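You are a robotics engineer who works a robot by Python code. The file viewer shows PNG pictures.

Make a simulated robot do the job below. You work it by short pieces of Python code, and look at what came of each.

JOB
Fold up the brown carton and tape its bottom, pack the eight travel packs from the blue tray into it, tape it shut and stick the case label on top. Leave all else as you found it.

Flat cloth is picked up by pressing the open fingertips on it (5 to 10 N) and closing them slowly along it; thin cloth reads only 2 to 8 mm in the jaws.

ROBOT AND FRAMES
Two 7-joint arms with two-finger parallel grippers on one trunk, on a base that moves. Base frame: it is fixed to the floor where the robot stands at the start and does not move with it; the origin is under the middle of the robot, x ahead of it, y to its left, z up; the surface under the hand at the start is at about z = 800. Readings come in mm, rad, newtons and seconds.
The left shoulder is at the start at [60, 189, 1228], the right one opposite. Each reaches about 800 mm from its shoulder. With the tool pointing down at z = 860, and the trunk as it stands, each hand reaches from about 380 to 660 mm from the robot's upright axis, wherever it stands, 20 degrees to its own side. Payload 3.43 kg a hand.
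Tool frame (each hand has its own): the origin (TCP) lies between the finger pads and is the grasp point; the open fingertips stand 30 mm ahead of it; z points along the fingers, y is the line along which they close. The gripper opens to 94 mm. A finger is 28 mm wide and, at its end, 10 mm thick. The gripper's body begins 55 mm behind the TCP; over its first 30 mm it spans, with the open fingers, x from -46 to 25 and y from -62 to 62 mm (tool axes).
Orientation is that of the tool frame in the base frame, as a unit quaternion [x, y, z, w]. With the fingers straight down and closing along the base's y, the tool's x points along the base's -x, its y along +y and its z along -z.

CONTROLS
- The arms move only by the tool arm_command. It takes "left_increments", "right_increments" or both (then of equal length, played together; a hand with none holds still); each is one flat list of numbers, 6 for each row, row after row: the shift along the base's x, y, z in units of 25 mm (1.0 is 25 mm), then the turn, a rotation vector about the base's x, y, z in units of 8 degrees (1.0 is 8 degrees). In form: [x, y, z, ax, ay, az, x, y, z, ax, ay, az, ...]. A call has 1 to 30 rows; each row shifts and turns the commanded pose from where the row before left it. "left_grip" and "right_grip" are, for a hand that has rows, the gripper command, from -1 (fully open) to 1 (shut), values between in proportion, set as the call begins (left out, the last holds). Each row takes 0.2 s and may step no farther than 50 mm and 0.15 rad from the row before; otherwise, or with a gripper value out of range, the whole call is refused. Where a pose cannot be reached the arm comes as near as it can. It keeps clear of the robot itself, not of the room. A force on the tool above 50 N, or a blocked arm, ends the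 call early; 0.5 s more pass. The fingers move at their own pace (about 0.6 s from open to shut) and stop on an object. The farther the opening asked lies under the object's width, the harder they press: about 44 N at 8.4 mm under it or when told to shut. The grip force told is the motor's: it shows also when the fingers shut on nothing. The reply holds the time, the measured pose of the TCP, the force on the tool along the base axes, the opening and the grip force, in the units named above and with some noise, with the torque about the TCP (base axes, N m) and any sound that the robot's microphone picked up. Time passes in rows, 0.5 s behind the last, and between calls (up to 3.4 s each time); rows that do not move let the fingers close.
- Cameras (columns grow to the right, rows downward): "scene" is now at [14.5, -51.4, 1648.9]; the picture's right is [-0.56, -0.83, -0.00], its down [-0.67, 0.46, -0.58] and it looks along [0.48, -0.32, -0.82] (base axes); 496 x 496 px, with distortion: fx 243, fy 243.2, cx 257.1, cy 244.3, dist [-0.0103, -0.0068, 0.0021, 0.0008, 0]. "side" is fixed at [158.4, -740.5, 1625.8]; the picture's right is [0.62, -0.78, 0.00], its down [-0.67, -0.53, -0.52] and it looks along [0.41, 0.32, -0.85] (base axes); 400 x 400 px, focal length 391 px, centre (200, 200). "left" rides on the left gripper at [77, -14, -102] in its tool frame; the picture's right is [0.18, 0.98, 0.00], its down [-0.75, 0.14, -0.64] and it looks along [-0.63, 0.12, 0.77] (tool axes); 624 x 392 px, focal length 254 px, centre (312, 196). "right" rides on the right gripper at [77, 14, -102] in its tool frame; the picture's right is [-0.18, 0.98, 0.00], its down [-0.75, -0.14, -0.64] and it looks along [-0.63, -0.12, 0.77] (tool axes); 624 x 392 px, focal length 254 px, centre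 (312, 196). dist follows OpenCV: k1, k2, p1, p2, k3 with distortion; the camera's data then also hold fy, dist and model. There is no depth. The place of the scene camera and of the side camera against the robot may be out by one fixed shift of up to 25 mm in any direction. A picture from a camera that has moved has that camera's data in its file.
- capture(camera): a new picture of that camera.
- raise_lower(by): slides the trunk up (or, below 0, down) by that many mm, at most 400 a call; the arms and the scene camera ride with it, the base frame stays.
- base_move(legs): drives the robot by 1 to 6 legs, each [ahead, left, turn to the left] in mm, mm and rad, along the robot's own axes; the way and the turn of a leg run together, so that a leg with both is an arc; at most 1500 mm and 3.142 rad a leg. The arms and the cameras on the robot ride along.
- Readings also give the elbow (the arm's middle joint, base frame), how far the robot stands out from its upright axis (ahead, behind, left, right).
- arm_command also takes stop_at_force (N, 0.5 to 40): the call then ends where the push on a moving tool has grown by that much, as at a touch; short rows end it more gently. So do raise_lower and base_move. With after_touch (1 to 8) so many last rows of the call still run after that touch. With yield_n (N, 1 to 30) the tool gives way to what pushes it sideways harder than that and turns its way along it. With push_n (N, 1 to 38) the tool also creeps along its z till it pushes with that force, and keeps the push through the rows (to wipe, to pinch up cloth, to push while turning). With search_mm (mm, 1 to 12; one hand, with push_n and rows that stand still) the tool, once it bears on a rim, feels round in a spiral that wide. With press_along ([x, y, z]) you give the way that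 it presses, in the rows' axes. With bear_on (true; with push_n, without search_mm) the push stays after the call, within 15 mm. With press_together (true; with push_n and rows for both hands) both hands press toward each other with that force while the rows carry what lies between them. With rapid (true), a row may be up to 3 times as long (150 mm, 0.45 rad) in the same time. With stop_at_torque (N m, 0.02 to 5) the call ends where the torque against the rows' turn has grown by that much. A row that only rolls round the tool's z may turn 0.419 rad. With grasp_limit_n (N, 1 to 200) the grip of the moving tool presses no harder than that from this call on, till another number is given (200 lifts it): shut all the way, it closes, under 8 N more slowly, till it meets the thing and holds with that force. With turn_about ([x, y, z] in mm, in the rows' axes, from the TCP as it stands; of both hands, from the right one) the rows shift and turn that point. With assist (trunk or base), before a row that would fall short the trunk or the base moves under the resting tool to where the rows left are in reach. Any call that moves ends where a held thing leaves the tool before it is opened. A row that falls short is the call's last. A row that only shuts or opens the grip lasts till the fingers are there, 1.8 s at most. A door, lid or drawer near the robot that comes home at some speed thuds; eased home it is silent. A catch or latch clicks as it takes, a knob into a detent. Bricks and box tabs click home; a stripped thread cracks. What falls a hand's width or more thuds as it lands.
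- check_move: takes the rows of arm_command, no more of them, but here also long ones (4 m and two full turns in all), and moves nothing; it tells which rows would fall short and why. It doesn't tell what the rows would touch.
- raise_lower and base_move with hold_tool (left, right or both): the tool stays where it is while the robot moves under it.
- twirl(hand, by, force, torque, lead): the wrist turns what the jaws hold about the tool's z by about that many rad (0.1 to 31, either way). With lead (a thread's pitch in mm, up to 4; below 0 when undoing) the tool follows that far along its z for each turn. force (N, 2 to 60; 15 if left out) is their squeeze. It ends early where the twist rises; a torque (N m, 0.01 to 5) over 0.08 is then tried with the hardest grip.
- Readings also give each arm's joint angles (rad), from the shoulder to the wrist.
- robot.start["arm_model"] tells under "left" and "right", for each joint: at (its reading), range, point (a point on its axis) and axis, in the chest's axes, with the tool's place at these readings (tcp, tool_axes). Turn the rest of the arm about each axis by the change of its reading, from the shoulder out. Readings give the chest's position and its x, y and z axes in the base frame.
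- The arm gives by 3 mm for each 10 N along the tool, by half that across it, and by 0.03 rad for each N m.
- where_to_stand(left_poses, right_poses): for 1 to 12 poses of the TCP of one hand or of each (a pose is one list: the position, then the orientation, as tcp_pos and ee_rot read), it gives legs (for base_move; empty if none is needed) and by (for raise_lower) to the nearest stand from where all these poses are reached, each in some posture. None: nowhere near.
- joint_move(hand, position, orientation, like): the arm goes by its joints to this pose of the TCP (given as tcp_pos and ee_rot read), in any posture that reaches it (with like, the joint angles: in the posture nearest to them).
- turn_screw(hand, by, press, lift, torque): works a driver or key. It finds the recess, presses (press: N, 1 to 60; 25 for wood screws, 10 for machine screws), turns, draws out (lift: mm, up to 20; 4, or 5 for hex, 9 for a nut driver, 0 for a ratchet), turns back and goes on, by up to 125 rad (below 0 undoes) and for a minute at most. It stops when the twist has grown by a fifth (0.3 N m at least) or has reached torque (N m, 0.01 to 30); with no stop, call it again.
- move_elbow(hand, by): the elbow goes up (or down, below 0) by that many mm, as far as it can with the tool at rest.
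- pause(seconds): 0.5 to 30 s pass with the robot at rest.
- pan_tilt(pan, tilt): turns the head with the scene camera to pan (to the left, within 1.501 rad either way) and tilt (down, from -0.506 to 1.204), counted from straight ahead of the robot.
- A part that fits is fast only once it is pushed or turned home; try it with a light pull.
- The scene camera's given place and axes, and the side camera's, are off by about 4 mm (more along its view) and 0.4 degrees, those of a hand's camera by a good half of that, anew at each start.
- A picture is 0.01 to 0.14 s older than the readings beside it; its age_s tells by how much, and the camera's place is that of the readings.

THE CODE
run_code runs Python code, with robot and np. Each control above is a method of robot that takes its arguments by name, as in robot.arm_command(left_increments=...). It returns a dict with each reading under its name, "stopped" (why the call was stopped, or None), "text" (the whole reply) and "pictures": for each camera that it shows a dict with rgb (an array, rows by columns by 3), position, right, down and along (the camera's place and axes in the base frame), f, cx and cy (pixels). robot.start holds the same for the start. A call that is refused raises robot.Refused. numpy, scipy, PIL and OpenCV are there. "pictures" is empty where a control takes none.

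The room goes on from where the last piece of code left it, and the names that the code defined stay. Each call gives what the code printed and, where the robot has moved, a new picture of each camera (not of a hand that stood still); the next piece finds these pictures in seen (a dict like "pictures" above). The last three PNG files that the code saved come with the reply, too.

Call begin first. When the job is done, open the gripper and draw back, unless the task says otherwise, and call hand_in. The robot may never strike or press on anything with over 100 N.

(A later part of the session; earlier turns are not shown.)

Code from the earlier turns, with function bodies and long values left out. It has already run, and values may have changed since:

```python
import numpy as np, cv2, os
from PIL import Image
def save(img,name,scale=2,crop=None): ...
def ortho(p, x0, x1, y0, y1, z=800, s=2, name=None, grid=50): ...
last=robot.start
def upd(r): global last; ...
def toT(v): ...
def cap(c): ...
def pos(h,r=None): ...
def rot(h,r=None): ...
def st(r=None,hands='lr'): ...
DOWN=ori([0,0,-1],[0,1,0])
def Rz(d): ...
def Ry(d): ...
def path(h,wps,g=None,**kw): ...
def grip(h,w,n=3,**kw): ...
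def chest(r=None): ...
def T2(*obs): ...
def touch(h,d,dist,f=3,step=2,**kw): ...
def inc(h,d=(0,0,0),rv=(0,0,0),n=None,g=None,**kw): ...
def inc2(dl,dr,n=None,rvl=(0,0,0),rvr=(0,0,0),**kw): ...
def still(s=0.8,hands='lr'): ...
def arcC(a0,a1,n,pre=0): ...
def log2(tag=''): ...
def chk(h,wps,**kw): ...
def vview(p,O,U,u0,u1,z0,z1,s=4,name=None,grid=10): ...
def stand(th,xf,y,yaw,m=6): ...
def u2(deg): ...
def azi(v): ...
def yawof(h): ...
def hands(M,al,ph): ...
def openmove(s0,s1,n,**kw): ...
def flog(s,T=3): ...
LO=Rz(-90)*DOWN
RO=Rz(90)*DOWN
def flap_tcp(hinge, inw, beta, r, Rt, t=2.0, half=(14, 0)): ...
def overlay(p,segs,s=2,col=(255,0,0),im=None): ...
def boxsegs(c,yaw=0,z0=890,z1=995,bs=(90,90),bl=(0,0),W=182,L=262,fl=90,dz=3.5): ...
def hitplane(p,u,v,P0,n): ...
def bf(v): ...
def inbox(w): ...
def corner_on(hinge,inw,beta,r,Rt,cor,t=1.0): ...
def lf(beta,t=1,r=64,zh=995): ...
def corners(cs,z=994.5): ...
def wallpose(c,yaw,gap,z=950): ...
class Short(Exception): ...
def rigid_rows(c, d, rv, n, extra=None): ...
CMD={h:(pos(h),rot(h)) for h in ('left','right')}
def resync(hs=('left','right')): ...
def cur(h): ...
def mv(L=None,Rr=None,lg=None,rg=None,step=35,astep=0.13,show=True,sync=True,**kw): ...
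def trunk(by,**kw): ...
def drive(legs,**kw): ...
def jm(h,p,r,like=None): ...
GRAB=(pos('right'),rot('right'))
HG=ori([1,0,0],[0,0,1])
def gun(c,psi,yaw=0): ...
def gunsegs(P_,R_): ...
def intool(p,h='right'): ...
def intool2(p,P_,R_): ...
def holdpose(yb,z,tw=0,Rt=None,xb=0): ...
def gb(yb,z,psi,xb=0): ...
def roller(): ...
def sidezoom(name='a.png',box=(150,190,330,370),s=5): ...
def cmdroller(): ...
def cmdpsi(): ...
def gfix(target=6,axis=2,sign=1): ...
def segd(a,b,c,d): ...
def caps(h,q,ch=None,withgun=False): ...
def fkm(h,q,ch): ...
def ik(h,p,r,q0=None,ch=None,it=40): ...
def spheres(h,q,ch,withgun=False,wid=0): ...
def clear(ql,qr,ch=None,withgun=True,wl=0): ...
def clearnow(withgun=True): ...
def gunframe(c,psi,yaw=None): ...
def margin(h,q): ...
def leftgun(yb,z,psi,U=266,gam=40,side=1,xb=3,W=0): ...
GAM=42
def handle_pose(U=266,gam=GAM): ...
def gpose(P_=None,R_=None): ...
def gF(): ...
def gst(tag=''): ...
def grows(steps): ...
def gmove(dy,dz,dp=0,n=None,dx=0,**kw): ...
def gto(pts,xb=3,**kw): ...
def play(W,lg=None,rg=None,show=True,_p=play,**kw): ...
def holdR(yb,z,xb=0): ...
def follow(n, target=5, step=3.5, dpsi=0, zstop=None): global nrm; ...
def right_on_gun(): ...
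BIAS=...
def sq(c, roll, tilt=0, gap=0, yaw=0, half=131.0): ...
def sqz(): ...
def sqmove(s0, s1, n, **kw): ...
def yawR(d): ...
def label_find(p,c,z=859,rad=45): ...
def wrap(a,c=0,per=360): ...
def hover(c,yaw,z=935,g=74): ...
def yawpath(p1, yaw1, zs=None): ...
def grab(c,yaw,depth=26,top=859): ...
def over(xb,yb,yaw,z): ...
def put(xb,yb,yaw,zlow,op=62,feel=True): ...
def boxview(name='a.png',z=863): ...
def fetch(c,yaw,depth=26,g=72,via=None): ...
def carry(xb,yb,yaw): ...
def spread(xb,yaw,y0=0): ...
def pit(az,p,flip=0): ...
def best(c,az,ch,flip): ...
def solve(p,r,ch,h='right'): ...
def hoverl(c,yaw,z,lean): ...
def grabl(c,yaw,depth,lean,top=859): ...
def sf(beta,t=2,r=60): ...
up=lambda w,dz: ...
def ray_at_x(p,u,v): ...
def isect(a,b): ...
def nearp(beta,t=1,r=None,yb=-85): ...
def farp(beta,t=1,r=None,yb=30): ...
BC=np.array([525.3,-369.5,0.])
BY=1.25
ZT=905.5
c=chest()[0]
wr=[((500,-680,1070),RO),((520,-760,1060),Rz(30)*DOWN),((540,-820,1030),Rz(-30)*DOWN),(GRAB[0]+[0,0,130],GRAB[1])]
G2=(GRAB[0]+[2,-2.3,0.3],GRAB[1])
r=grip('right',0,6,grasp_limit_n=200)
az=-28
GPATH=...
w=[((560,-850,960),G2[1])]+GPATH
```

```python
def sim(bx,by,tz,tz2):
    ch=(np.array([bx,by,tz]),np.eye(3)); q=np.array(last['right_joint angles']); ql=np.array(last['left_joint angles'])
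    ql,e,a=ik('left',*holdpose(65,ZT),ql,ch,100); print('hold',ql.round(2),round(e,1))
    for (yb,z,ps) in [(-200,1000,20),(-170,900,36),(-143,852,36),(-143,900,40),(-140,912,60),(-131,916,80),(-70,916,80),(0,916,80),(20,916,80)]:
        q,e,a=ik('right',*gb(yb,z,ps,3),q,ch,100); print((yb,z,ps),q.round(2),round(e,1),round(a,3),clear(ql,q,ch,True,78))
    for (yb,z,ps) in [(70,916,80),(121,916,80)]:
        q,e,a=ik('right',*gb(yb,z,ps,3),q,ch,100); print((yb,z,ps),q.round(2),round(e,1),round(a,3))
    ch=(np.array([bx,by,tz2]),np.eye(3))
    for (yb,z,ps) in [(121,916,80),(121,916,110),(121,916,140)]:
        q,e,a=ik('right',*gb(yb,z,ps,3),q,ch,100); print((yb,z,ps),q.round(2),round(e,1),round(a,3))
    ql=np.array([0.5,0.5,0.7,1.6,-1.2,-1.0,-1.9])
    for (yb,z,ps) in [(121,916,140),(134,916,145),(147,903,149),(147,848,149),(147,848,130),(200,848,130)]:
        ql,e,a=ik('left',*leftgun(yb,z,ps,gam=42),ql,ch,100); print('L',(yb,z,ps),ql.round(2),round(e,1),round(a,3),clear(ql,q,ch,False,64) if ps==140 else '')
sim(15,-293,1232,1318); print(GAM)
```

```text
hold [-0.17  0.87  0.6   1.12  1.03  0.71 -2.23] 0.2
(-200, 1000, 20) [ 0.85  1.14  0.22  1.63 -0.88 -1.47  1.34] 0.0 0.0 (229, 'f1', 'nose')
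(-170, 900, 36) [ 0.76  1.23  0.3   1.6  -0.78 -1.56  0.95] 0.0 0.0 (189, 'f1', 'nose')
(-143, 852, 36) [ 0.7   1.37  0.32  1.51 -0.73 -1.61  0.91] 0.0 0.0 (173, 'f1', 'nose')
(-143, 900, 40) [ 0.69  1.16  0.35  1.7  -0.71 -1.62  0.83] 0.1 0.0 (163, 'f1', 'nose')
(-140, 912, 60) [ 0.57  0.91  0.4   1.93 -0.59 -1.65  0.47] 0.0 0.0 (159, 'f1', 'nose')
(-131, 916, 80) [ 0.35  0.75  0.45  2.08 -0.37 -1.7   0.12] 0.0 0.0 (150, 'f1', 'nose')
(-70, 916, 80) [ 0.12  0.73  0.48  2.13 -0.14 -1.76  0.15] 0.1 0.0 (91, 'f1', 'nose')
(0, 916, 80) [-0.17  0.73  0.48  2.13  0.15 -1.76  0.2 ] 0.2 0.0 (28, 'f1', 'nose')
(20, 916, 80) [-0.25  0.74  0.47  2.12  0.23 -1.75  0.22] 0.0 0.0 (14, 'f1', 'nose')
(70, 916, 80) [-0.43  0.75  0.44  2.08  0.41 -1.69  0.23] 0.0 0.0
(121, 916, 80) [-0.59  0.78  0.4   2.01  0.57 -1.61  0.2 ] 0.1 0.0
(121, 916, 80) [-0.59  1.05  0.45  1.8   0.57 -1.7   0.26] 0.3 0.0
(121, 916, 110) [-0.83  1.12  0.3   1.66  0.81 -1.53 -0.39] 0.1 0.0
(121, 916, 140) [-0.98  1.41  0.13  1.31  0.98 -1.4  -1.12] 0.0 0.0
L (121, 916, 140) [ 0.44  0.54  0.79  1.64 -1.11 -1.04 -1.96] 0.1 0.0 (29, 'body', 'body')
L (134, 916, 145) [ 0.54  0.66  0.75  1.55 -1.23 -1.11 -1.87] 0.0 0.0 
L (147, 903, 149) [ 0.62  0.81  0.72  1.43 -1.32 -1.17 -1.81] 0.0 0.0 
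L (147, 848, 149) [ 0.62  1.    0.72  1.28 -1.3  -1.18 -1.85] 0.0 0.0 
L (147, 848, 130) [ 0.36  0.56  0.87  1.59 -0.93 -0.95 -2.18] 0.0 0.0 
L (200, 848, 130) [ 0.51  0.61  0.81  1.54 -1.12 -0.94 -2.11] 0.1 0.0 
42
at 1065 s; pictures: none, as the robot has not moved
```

```python
c=chest()[0]; drive([[15-c[0],-293-c[1],0]]); trunk(1232-chest()[0][2])
w=[holdpose(75,990),holdpose(65,945)]
if chk('left',w+[holdpose(65,ZT)]):
    path('left',w,g=78,step=25)
    r=path('left',[holdpose(65,ZT+3)],step=5,stop_at_force=16)
    r=play({'left':[np.zeros(6)]*5},push_n=18,bear_on=True,press_along=[0,0,-1]); st()
    print('tip',Rz(-BY).apply(pos('left')+rot('left').apply([14,0,30])-BC).round(1))
```

```text
l p [ 477.9 -118.6 1081.1] z [-0.   -0.57 -0.82] y [ 1. -0. -0.] F [0.3 0.8 0.4] T [ 0.02 -0.03  0.02] w 0.2 g 34.1
r p [ 488.2 -700.1 1141.5] z [ 1. -0. -0.] y [0. 0. 1.] F [ 0.3 -0.1 -3.3] T [-0.3   0.   -0.02] w 26.0 g 43.9
chest [  13. -291. 1282.] heading 0.0050000000000000044
l p [ 477.3 -118.  1031.3] z [-0.   -0.57 -0.82] y [ 1. -0. -0.] F [0.3 0.2 0.1] T [-0.02 -0.    0.01] w 0.2 g 34.2
r p [ 486.4 -700.8 1091.4] z [ 1. -0. -0.] y [0. 0. 1.] F [ 0.8  0.1 -4.2] T [-0.31  0.02 -0.01] w 26.0 g 44.3
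chest [  14. -291. 1234.]
every row is in reach
l p [ 522.7 -299.9  977.5] z [ 0.01 -0.57 -0.82] y [1.   0.02 0.  ] F [-0.3 -0.1  0.7] T [-0.    0.01  0.01] w 78.0 g 0.1
l p [ 525.4 -298.1  943. ] z [ 0.02 -0.58 -0.82] y [1.   0.03 0.01] F [ 0.9 -0.5  5.8] T [-0.03  0.01 -0.01] w 77.6 g 0.0
l p [ 525.3 -297.2  936.8] z [ 0.01 -0.58 -0.82] y [1.   0.02 0.  ] F [-1.4 -0.1 17.9] T [-0.12  0.2  -0.03] w 77.8 g 0.0
l p [ 525.3 -297.2  936.8] z [ 0.01 -0.58 -0.82] y [1.   0.02 0.  ] F [-1.4 -0.1 17.9] T [-0.12  0.2  -0.03] w 77.8 g 0.0
r p [ 487.6 -701.4 1090.8] z [ 1. -0. -0.] y [0. 0. 1.] F [ 0.1  0.8 -4.5] T [-0.28  0.03  0.  ] w 26.0 g 43.2
tip [  1.6  66.3 904.2]
at 1074 s; pictures: scene, right, left, side
```

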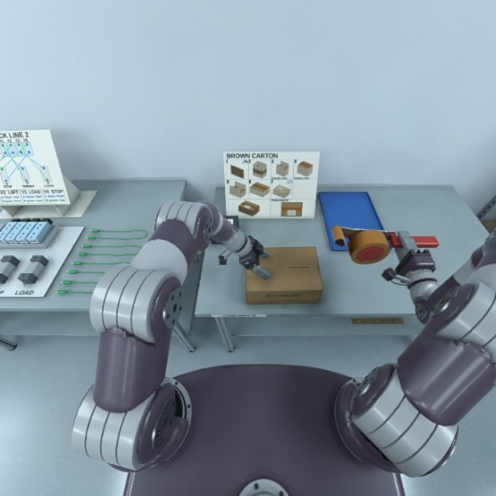

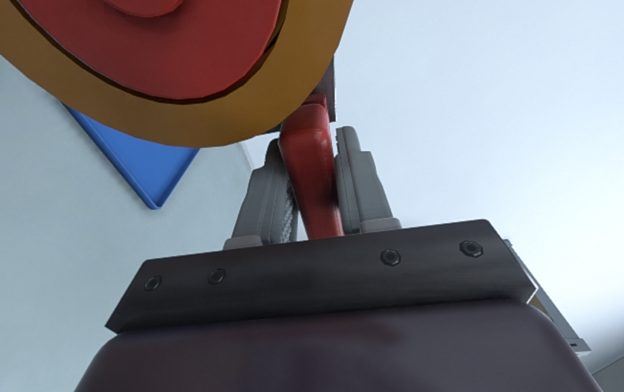

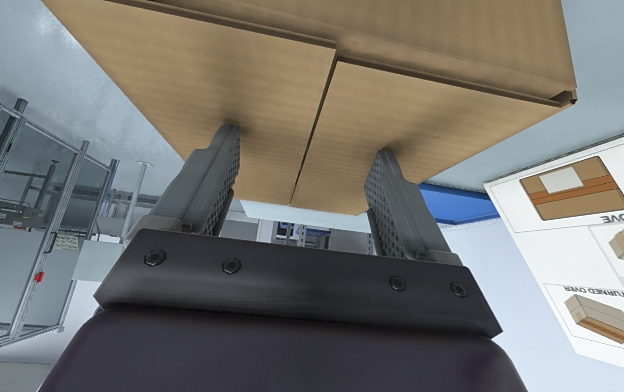

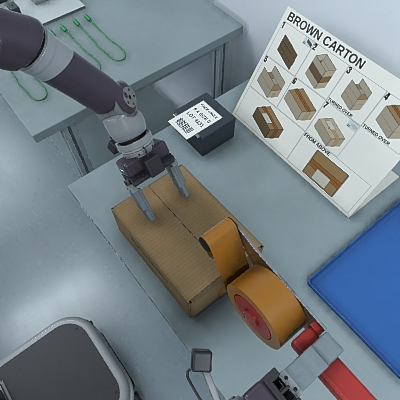

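```python
w=[gb(-200,1000,25,3),gb(-170,920,36,3),gb(-160,875,36,3)]
if chk('right',w+[gb(-143,852,36,3)]):
    path('right',w,step=20,show=False); upd(robot.pause(seconds=0.6)); BIAS['right']=toT(last['right_mean force']); print(BIAS); gst()
    gto([(-156,853,36)]); st()
    sd=cap('side'); im=overlay(sd,gunsegs(pos('right'),rot('right'))+boxsegs(BC,BY,800,905,None,(90,90),W=183),5); Image.fromarray(im[1000:2000,700:1900]).save('a.png')
    s=cap('scene'); save(s,'b.png',6,(230,220,420,340))
```

```text
every row is in reach
{'left': array([0., 0., 0.]), 'right': array([ 0.49, -0.07, -4.36])}
 roller [   5.5 -160.6  876. ] psi 35.8 w [ 1.  0. -0.] Fgun [-0.4  0.4 -0.5] Tx -0.20 Fo [-0.6 -1.5 17.1] wd 26.0 [] 
 roller [   3.8 -155.4  853.5] psi 36.1 w [ 1. -0. -0.] Fgun [-1.2  0.2  0.7] Tx -0.21 Fo [-1.7 -0.8 18.4] wd 26.0 [] 
l p [ 525.3 -297.2  936.8] z [ 0.01 -0.58 -0.81] y [ 1.    0.02 -0.  ] F [-1.7 -0.8 18.4] T [-0.14  0.16  0.02] w 77.8 g 0.0
r p [ 530.5 -700.9  942.2] z [ 1.    0.02 -0.  ] y [-0.01  0.59  0.81] F [-0.7  0.1 -3.7] T [-0.21  0.03 -0.01] w 26.0 g 43.8
at 1080 s; pictures: scene, right, side, a.png, b.png
```

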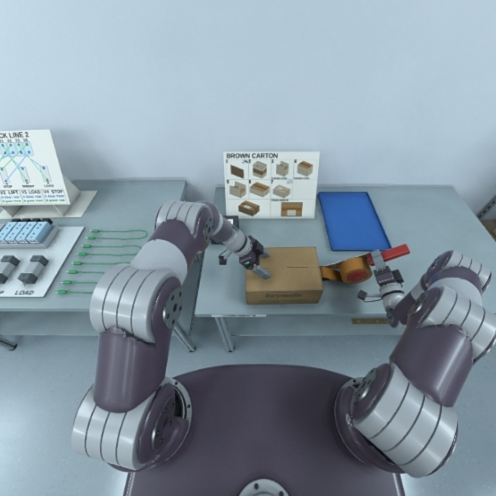

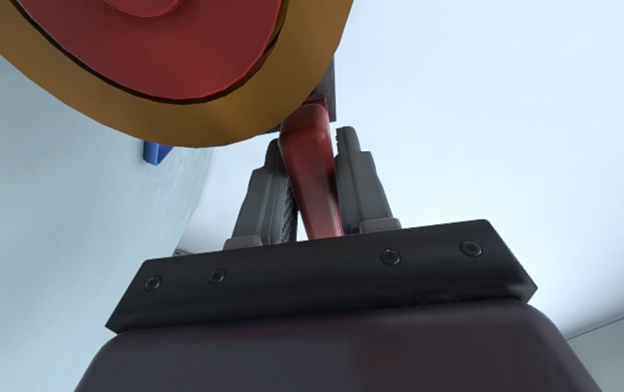

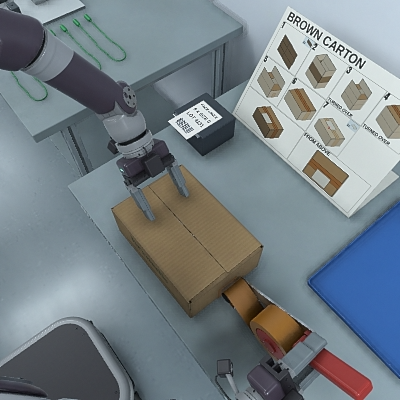

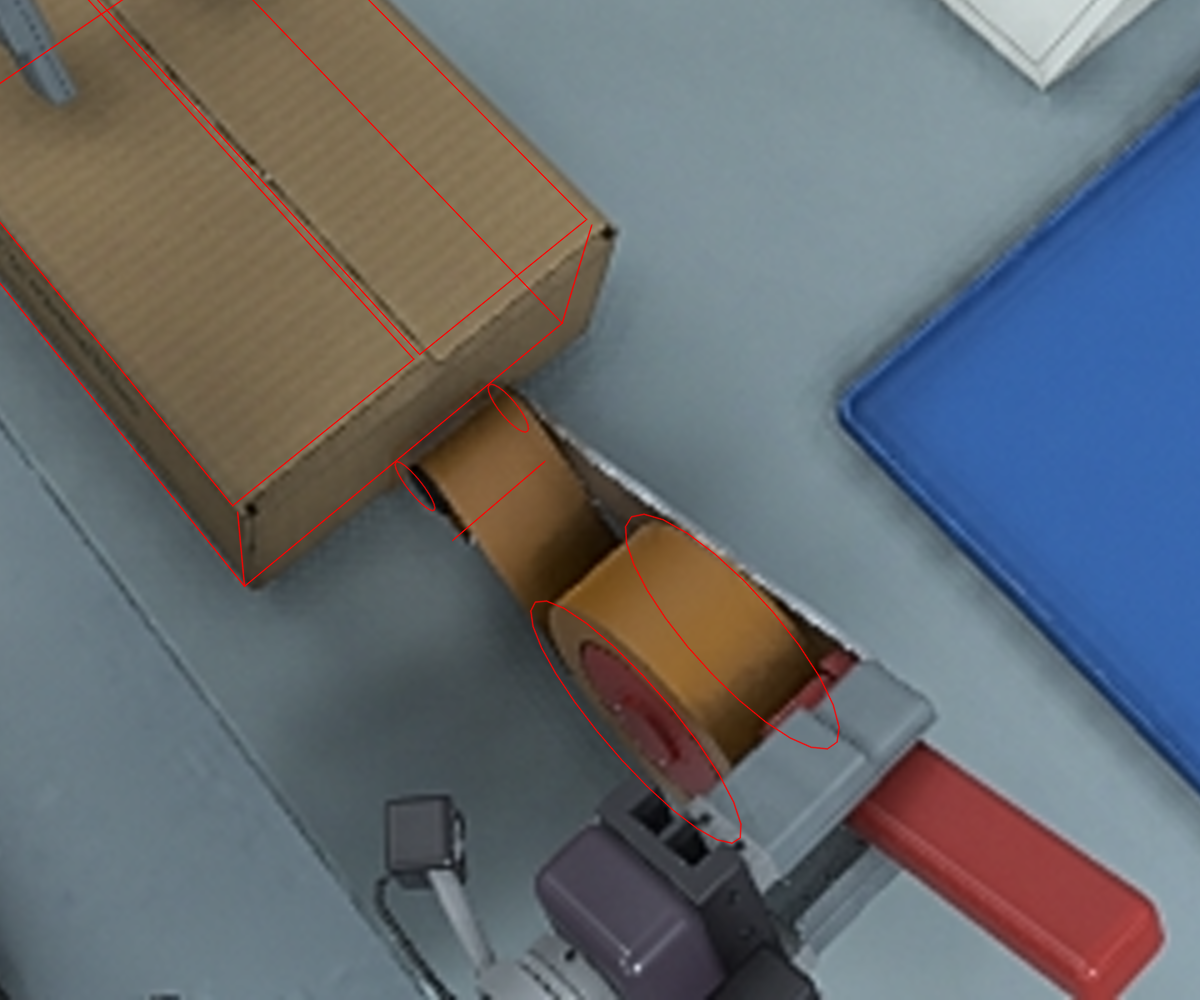

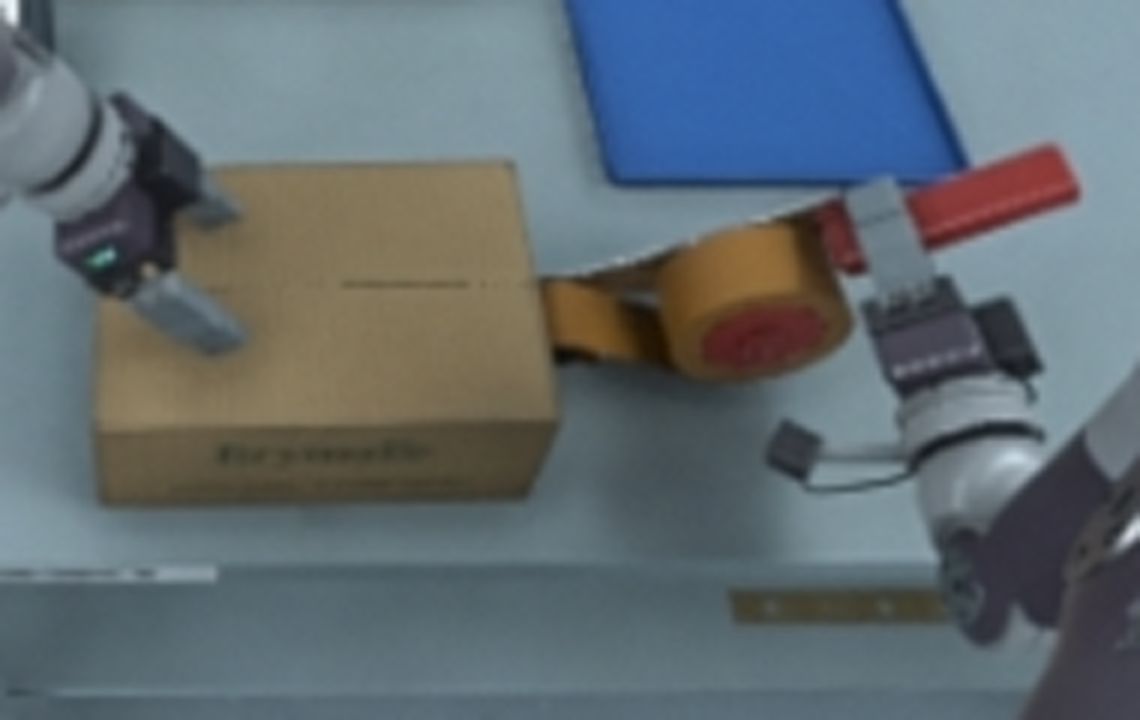

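```python
gto([(-147,853,36)],xb=2.5)
for k in range(9):
    gmove(1.2,0,n=1)
    if gF()[1]<-5.5: break
```

```text
roller [   2.  -147.2  853.3] psi 36.1 w [ 1. -0. -0.] Fgun [-1.3 -1.6  0.3] Tx -0.26 Fo [-1.1 -0.1 16.3] wd 26.0 [] 
 roller [   2.7 -147.4  853. ] psi 36.6 w [ 1. -0. -0.] Fgun [-0.4 -2.7 -0. ] Tx -0.53 Fo [-0.8 -0.6 17.8] wd 26.0 ['heard: rip'] 
 roller [   3.4 -147.4  852.8] psi 36.8 w [ 1.   -0.01 -0.  ] Fgun [-0.7 -5.   1.1] Tx -0.63 Fo [-1.   1.5 16.3] wd 26.0 [] 
 roller [   3.5 -148.1  850.9] psi 37.1 w [ 1. -0.  0.] Fgun [-0.7 -7.6  0.5] Tx -0.81 Fo [-0.4  0.9 16.1] wd 26.0 []
at 1083 s; pictures: scene, right, side
```

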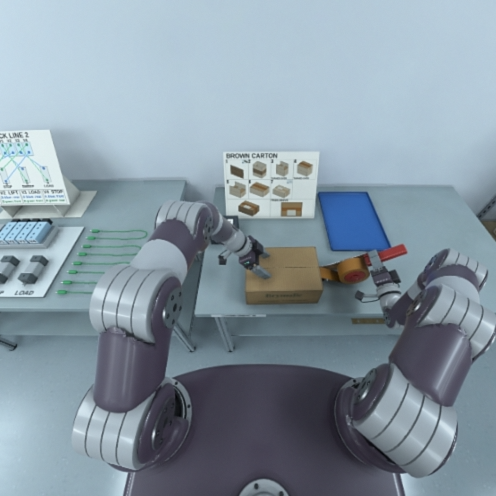

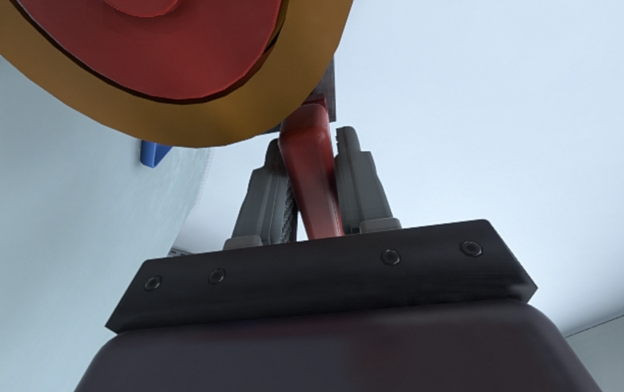

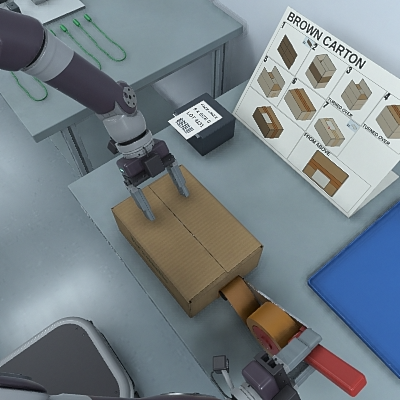

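```python
for k in range(4):
    dy=float(np.clip((gF()[1]+6.5)*0.4,-1.2,1.2))
    gmove(dy,10.5,0.0,n=3)
sidezoom('a.png',(160,210,340,390),5); print(gpose(*CMD['right'])[:2])
```

```text
['heard: snap, rip']
 roller [   4.  -147.8  860.4] psi 37.1 w [ 1. -0. -0.] Fgun [-1.4 -6.1 -0.2] Tx -0.81 Fo [-1.6  0.7 17.4] wd 26.0 ['heard: snap, rip'] 
 roller [   3.  -146.5  873. ] psi 36.9 w [ 1. -0. -0.] Fgun [-0.5 -4.9 -0.4] Tx -0.75 Fo [-1.1  0.6 17.5] wd 26.0 ['heard: rip'] 
 roller [   3.3 -147.9  882.3] psi 36.9 w [ 1. -0.  0.] Fgun [-0.4 -4.6  0.8] Tx -0.74 Fo [-0.6  0.1 16.7] wd 26.0 [] 
 roller [   5.4 -147.9  892.9] psi 37.0 w [ 1. -0. -0.] Fgun [-0.7 -5.5 -1. ] Tx -0.78 Fo [-1.4  0.6 16.8] wd 26.0 ['heard: rip'] 
(array([   2.32, -142.38,  895.1 ]), np.float64(36.02951507246029))
at 1087 s; pictures: scene, right, side, a.png
```

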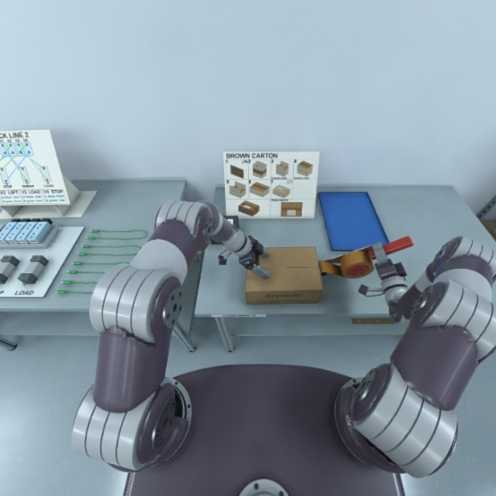

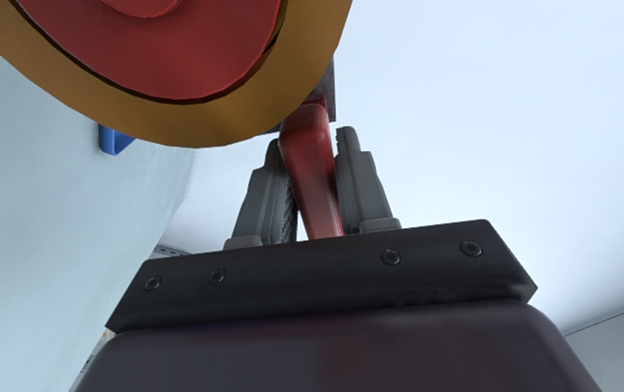

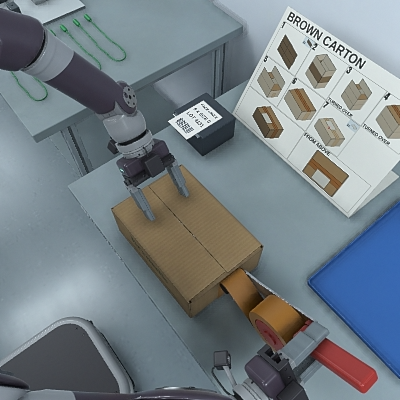

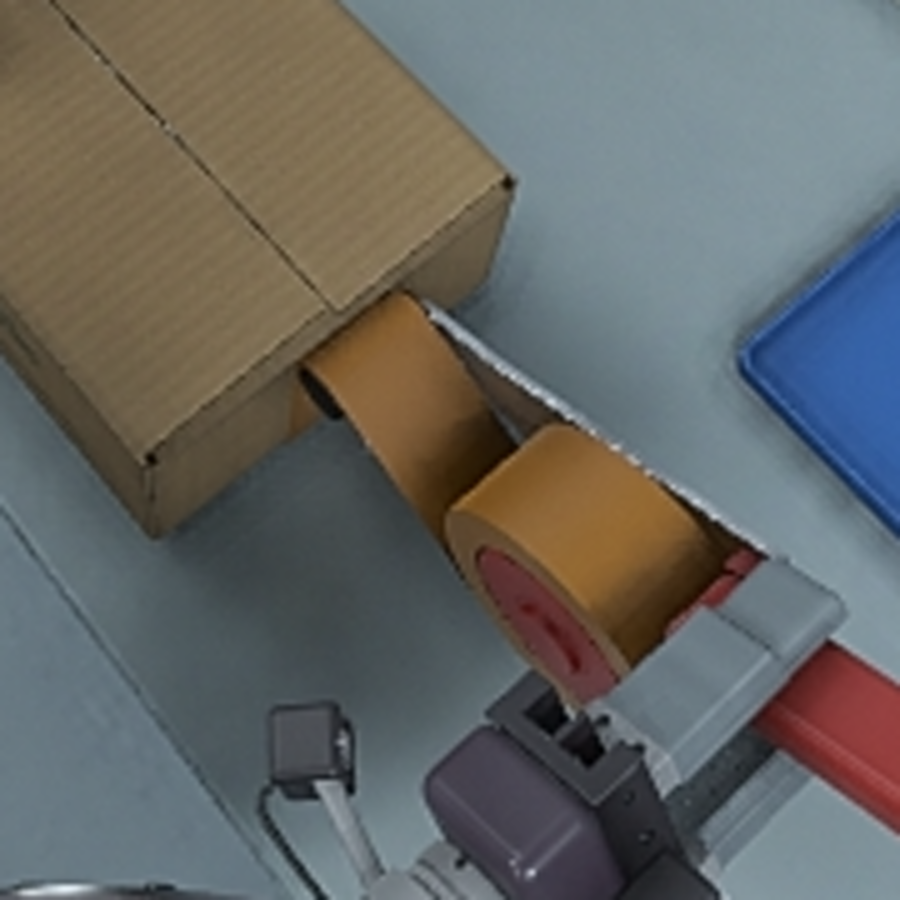

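```python
sd=cap('side'); s=cap('scene'); save(sd,'a.png',12,(190,255,270,320))
sd2=dict(sd); 
a=vview(sd,bf([0,-137,0]),u2(BY),-110,110,780,930,5,'b.png',10)
```

```text
at 1087 s; pictures: a.png, b.png
```

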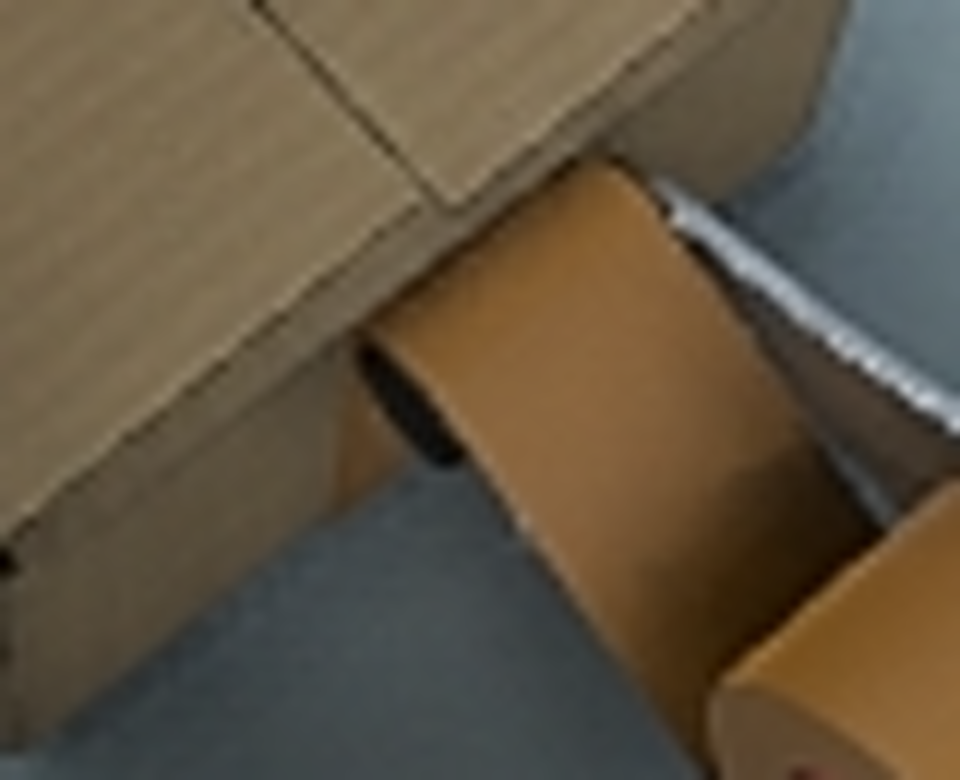

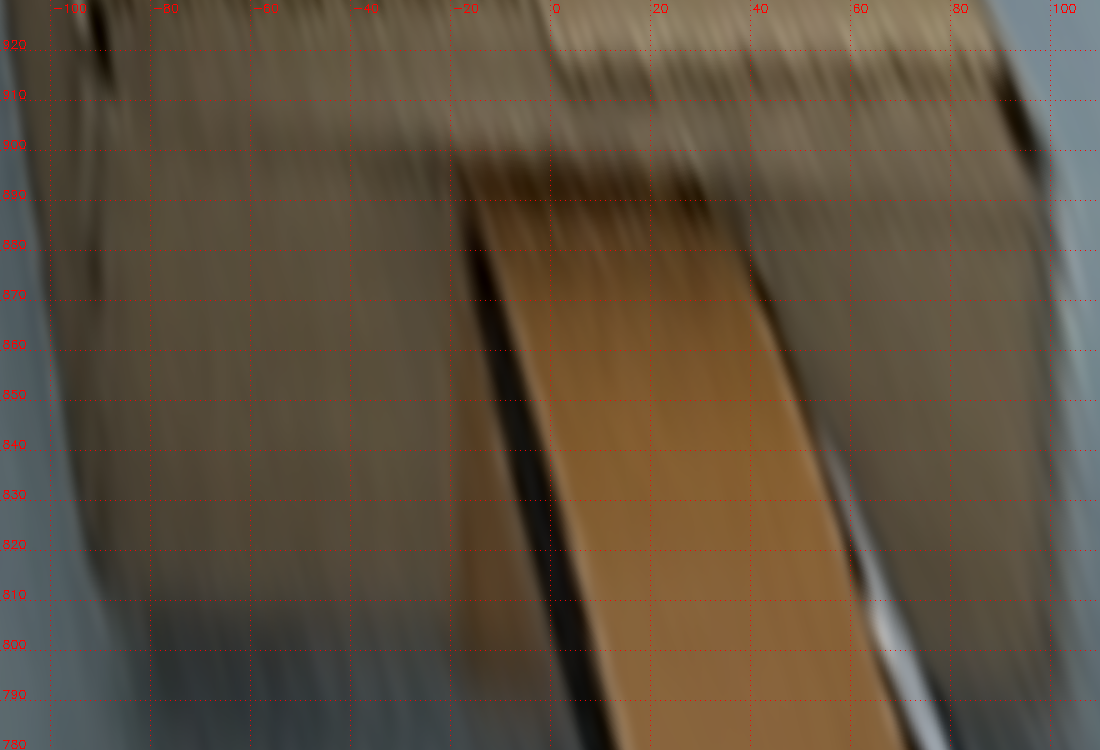

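```python
def uvec(ps): return np.array([-np.cos(np.radians(ps)),np.sin(np.radians(ps))])
EC=np.array([-133.0,ZT-1.5]); d=5.3
for th,ps in [(0,40),(15,46),(30,53),(45,60),(60,67),(75,74),(90,80)]:
    n=np.array([-np.cos(np.radians(th)),np.sin(np.radians(th))])
    tgt=EC+n*12+3*uvec(ps)-n*d
    gto([(tgt[0],tgt[1],ps)],xb=2.5)
    f=gF()[1:]@n; print('   th',th,'d %.1f fn %.1f'%(d,f))
    d=float(np.clip(d+np.clip((6-f)*0.4,-2,1.2)-0.4,-1,7))
sidezoom('a.png',(160,190,340,370),5)
```

```text
roller [   6.2 -146.7  903.4] psi 40.8 w [ 1.   -0.    0.01] Fgun [ 0.1 -5.9  1.7] Tx -0.58 Fo [-0.6  0.2 17.4] wd 26.0 [] 
   th 0 d 5.3 fn 5.9
 roller [   8.6 -141.8  910.2] psi 45.4 w [1.   0.   0.01] Fgun [ 0.3 -2.2  3.3] Tx 0.08 Fo [-1.1 -0.9 16.8] wd 26.0 ['heard: rip'] 
   th 15 d 4.9 fn 3.0
 roller [   5.3 -141.2  909.8] psi 52.8 w [1.   0.   0.01] Fgun [-0.6 -3.1  5.1] Tx -0.04 Fo [-1.3 -0.4 17.2] wd 26.0 [] 
   th 30 d 5.7 fn 5.2
 roller [   2.9 -142.2  910.5] psi 60.2 w [ 1. -0. -0.] Fgun [-0.9 -3.9  2.7] Tx -0.33 Fo [-1.4 -0.1 17.6] wd 26.0 [] 
   th 45 d 5.6 fn 4.6
 roller [   3.5 -140.6  911.3] psi 67.3 w [ 1. -0.  0.] Fgun [-0.6 -6.5  4.2] Tx -0.52 Fo [-0.9  1.  16.7] wd 26.0 [] 
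   th 60 d 5.8 fn 6.8
 roller [   2.6 -140.2  913.6] psi 74.9 w [ 1.   -0.01  0.  ] Fgun [-0.8 -3.4  2.4] Tx -0.59 Fo [-2.   0.1 17.1] wd 26.0 [] 
   th 75 d 5.0 fn 3.1
 roller [   3.2 -139.6  912.8] psi 80.6 w [1. 0. 0.] Fgun [-0.6 -4.4  4.5] Tx -0.56 Fo [-1.   0.6 17.1] wd 26.0 [] 
   th 90 d 5.8 fn 4.5
at 1095 s; pictures: scene, right, side, a.png
```

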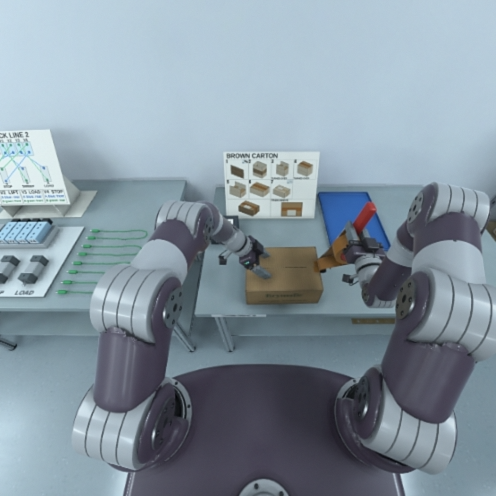

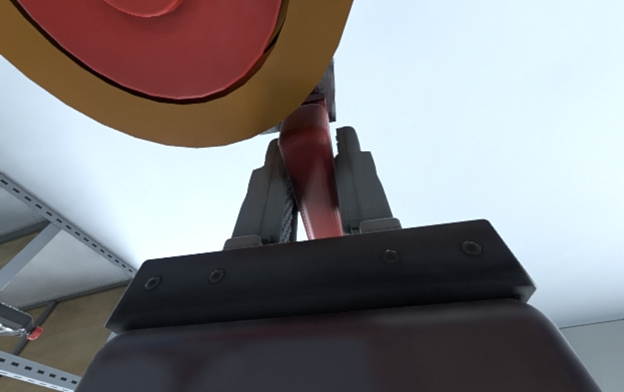

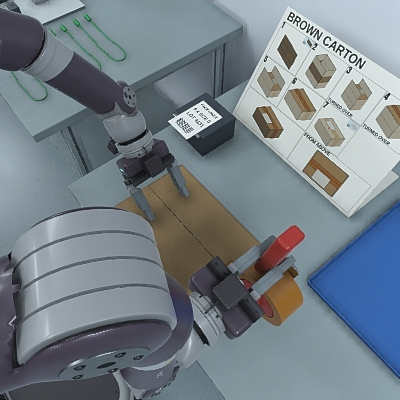

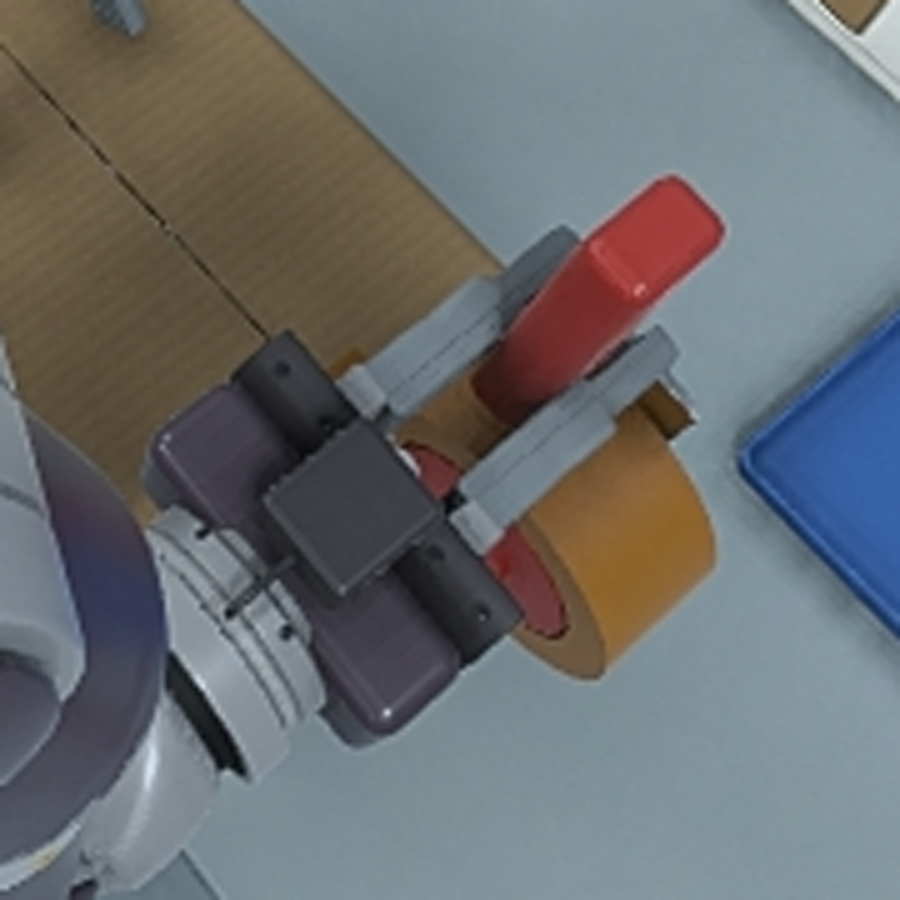

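```python
gmove(2,2,n=2); gmove(3,gfix(),n=2); gmove(5,gfix(),n=2); gmove(8,gfix(),n=3)
for k in range(8):
    c,_,_=gpose()
    if c[1]>-8: break
    gmove(min(20,-2-c[1]),gfix(6.5),n=4,dx=float(np.clip(3-c[0],-1,1))*0.5)
print(clearnow())
save(cap('scene'),'b.png',6,(230,220,380,320))
```

```text
roller [   4.3 -134.4  916.9] psi 80.5 w [ 1. -0.  0.] Fgun [-1.1 -3.6  7.4] Tx -0.43 Fo [-1.2 -0.3 16.2] wd 26.0 [] 
 roller [   4.3 -126.7  917.9] psi 79.0 w [ 1. -0.  0.] Fgun [-0.3 -0.8  6.5] Tx 0.28 Fo [-0.8 -1.1 16.3] wd 26.0 [] 
 roller [   4.  -121.3  916.1] psi 78.9 w [1. 0. 0.] Fgun [-0.9 -0.4  7.1] Tx 0.29 Fo [-1.6 -1.3 16.6] wd 26.0 [] 
 roller [   3.6 -112.6  918.5] psi 79.0 w [ 1.  0. -0.] Fgun [0.1 0.  3.5] Tx 0.24 Fo [-1.4 -1.  17.5] wd 26.0 [] 
 roller [  3.6 -92.8 918.1] psi 78.8 w [1. 0. 0.] Fgun [-0.9 -0.8  7.4] Tx 0.38 Fo [-0.4 -1.3 16.5] wd 26.0 ['heard: rip'] 
 roller [  2.6 -71.8 917.6] psi 78.9 w [ 1. -0. -0.] Fgun [-0.8 -0.2  5.7] Tx 0.32 Fo [-1.  -1.6 17.2] wd 26.0 ['heard: rip'] 
 roller [  2.6 -52.6 918.4] psi 79.0 w [ 1. -0.  0.] Fgun [0.4 0.5 6.2] Tx 0.34 Fo [-1.7 -1.2 18.5] wd 26.0 ['heard: rip'] 
 roller [  2.2 -31.8 916.9] psi 79.1 w [ 1. -0.  0.] Fgun [-0.  -0.2  4.6] Tx 0.26 Fo [-1.4 -2.4 19.2] wd 26.0 ['heard: rip'] 
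 roller [  3.5 -12.8 919.5] psi 78.7 w [ 1. -0.  0.] Fgun [-0.2 -1.2  9.4] Tx 0.44 Fo [-1.3 -1.1 18.4] wd 26.0 ['heard: rip'] 
 roller [  2.4  -1.5 917.6] psi 79.2 w [ 1.  0. -0.] Fgun [-0.   0.8  1.3] Tx 0.17 Fo [-2.3 -2.5 19.9] wd 26.0 [] 
(32, 'f1', 'nose')
at 1106 s; pictures: scene, right, side, b.png
```

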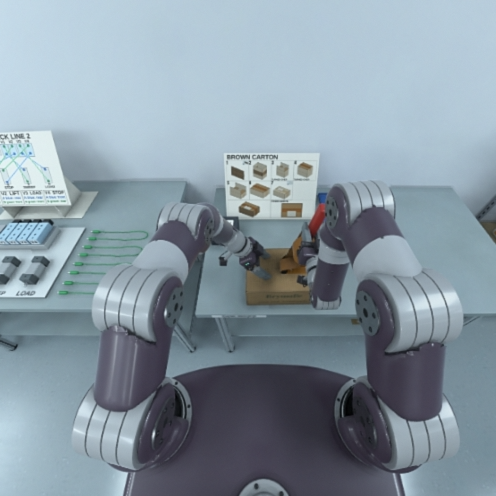

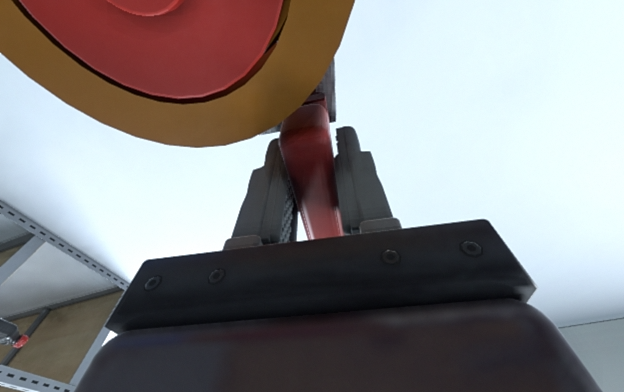

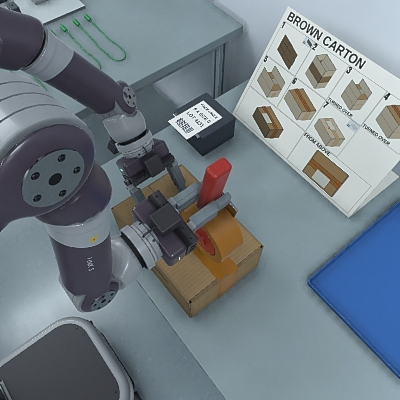

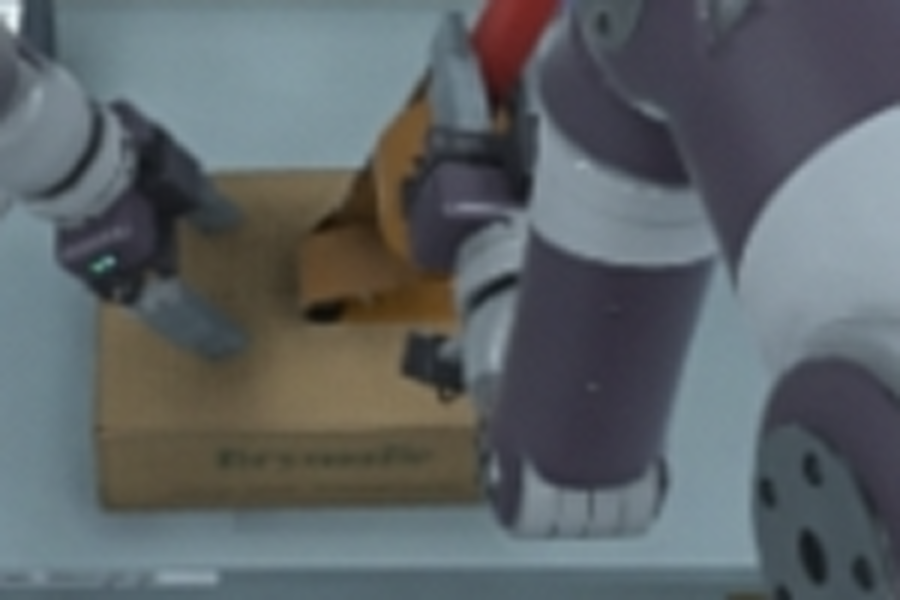

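```python
print(gpose(*CMD['right'])[:2])
gmove(0,-1.2,n=1); gmove(12,gfix(7)*0.6,n=3); print(gpose(*CMD['right'])[:2], clearnow())
sidezoom('a.png',(160,210,300,330),7)
resync(['left'])
w=[holdpose(70,925),holdpose(130,975),holdpose(330,1040)]
if chk('left',w): path('left',w,step=20)
gst(); print(clearnow())
```

```text
(array([  2.39,  -3.58, 916.1 ]), np.float64(79.73342390044098))
 roller [  2.6  -1.7 917.4] psi 79.1 w [1. 0. 0.] Fgun [-0.5 -0.2  5.5] Tx 0.25 Fo [-2.1 -2.5 19.7] wd 26.0 ['heard: rip'] 
 roller [  3.6  11.2 916.8] psi 78.7 w [ 1. -0.  0.] Fgun [ 0.2 -0.9  6.8] Tx 0.36 Fo [-1.6 -2.8 19.5] wd 26.0 [] 
(array([  2.39,   8.42, 914.62]), np.float64(79.73342390044098)) (21, 'f1', 'nose')
left hand would fall short: row 3 (row 3: joint 6 at its end (1 is at the shoulder); short by 54.0 mm and 0.0 rad; another posture of the arm reaches the last pose; with assist the robot looks for a place from which the rows are in reach)
 roller [  3.6  11.2 916.8] psi 78.7 w [ 1. -0.  0.] Fgun [ 0.2 -0.9  6.8] Tx 0.36 Fo [-1.6 -2.8 19.5] wd 26.0 [] 
(21, 'f1', 'nose')
at 1108 s; pictures: scene, right, side, a.png
```

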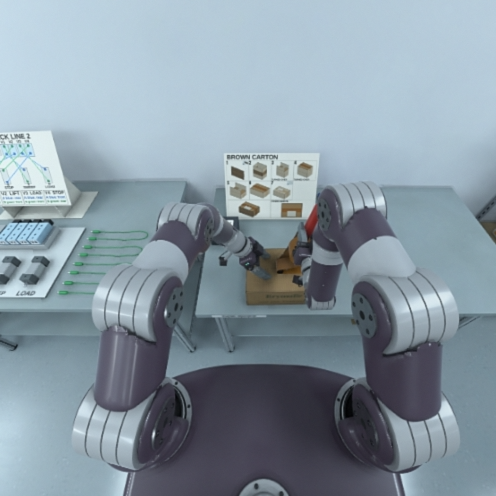

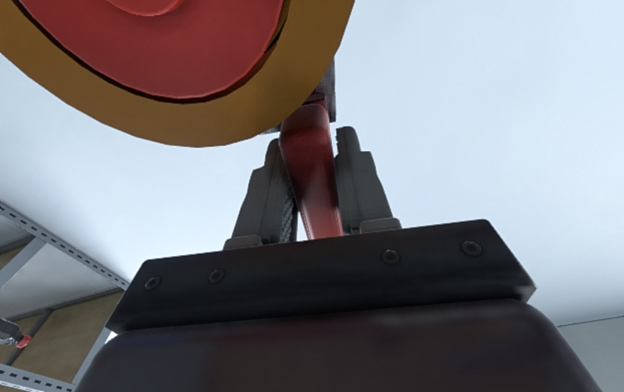

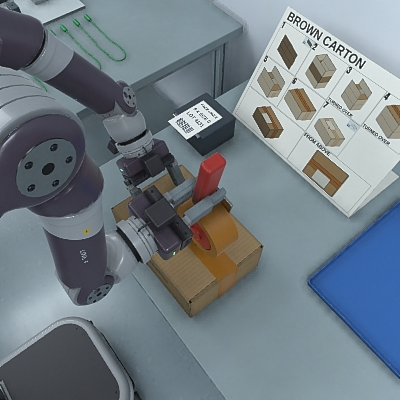

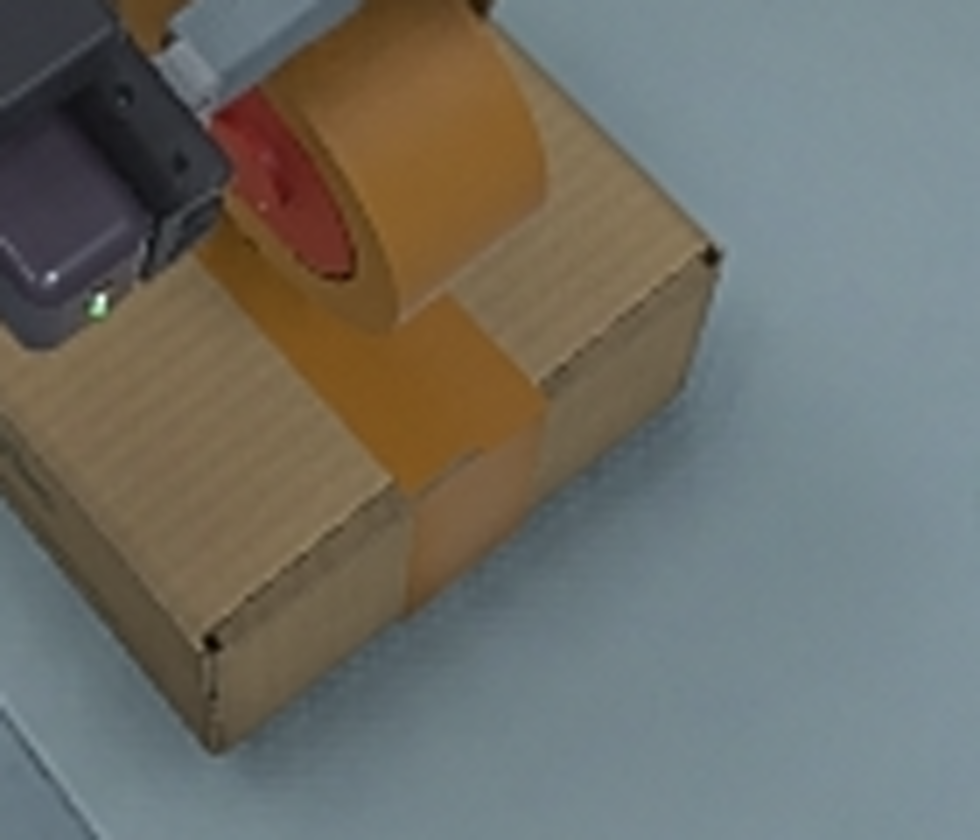

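```python
w=[holdpose(70,925),holdpose(130,975),holdpose(260,1000,xb=-70),holdpose(400,1030,xb=-130)]
if chk('left',w):
    path('left',w,step=20); gst(); print(clearnow())
    for k in range(8):
        c,_,_=gpose()
        if c[1]>116: break
        gmove(min(18,120-c[1]),gfix(7)*0.5,n=4,dx=float(np.clip(3-c[0],-1,1))*0.5)
    print(clearnow(),gpose(*CMD['right'])[:2])
```

```text
every row is in reach
l p [ 385.7   31.9 1055. ] z [ 0.02 -0.57 -0.82] y [1.   0.02 0.01] F [-0.4 -0.5  0.3] T [ 0.01 -0.01 -0.02] w 77.8 g 0.0
 roller [  4.3  12.6 918.1] psi 78.7 w [ 1. -0.  0.] Fgun [-0.1  0.7  7.8] Tx 0.47 Fo [-0.4 -0.5  0.3] wd 26.0 [] 
(245, 'up1', 'up1')
 roller [  4.8  30.1 917.9] psi 78.8 w [ 1. -0. -0.] Fgun [-0.7 -1.   8.4] Tx 0.47 Fo [-0.4  0.3 -0.5] wd 26.0 ['heard: rip'] 
 roller [  3.2  49.2 917.8] psi 78.9 w [1. 0. 0.] Fgun [-0.9 -0.3  7.6] Tx 0.39 Fo [-0.1  0.5 -0.3] wd 26.0 ['heard: rip'] 
 roller [  3.1  67.7 916.3] psi 78.9 w [1. 0. 0.] Fgun [-1.5 -0.3  7.7] Tx 0.37 Fo [ 0.1  0.3 -0.1] wd 26.0 ['heard: rip'] 
 roller [  2.5  83.3 917.4] psi 79.1 w [ 1. -0.  0.] Fgun [-0.4 -0.1  4.6] Tx 0.36 Fo [-0.   0.2 -0.2] wd 26.0 ['heard: rip'] 
 roller [  4.1 103.9 916.8] psi 78.9 w [ 1. -0. -0.] Fgun [ 0.5 -0.5  8. ] Tx 0.44 Fo [ 0.2 -0.6  1.1] wd 26.0 [] 
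 roller [  2.2 119.8 917.8] psi 78.7 w [1. 0. 0.] Fgun [-0.5 -0.6  8.6] Tx 0.42 Fo [ 0.4 -0.3 -0.7] wd 26.0 ['heard: rip'] 
(201, 'up1', 'up2') (array([  1.01, 114.54, 914.9 ]), np.float64(79.73342390044098))
at 1122 s; pictures: scene, right, left, side
```

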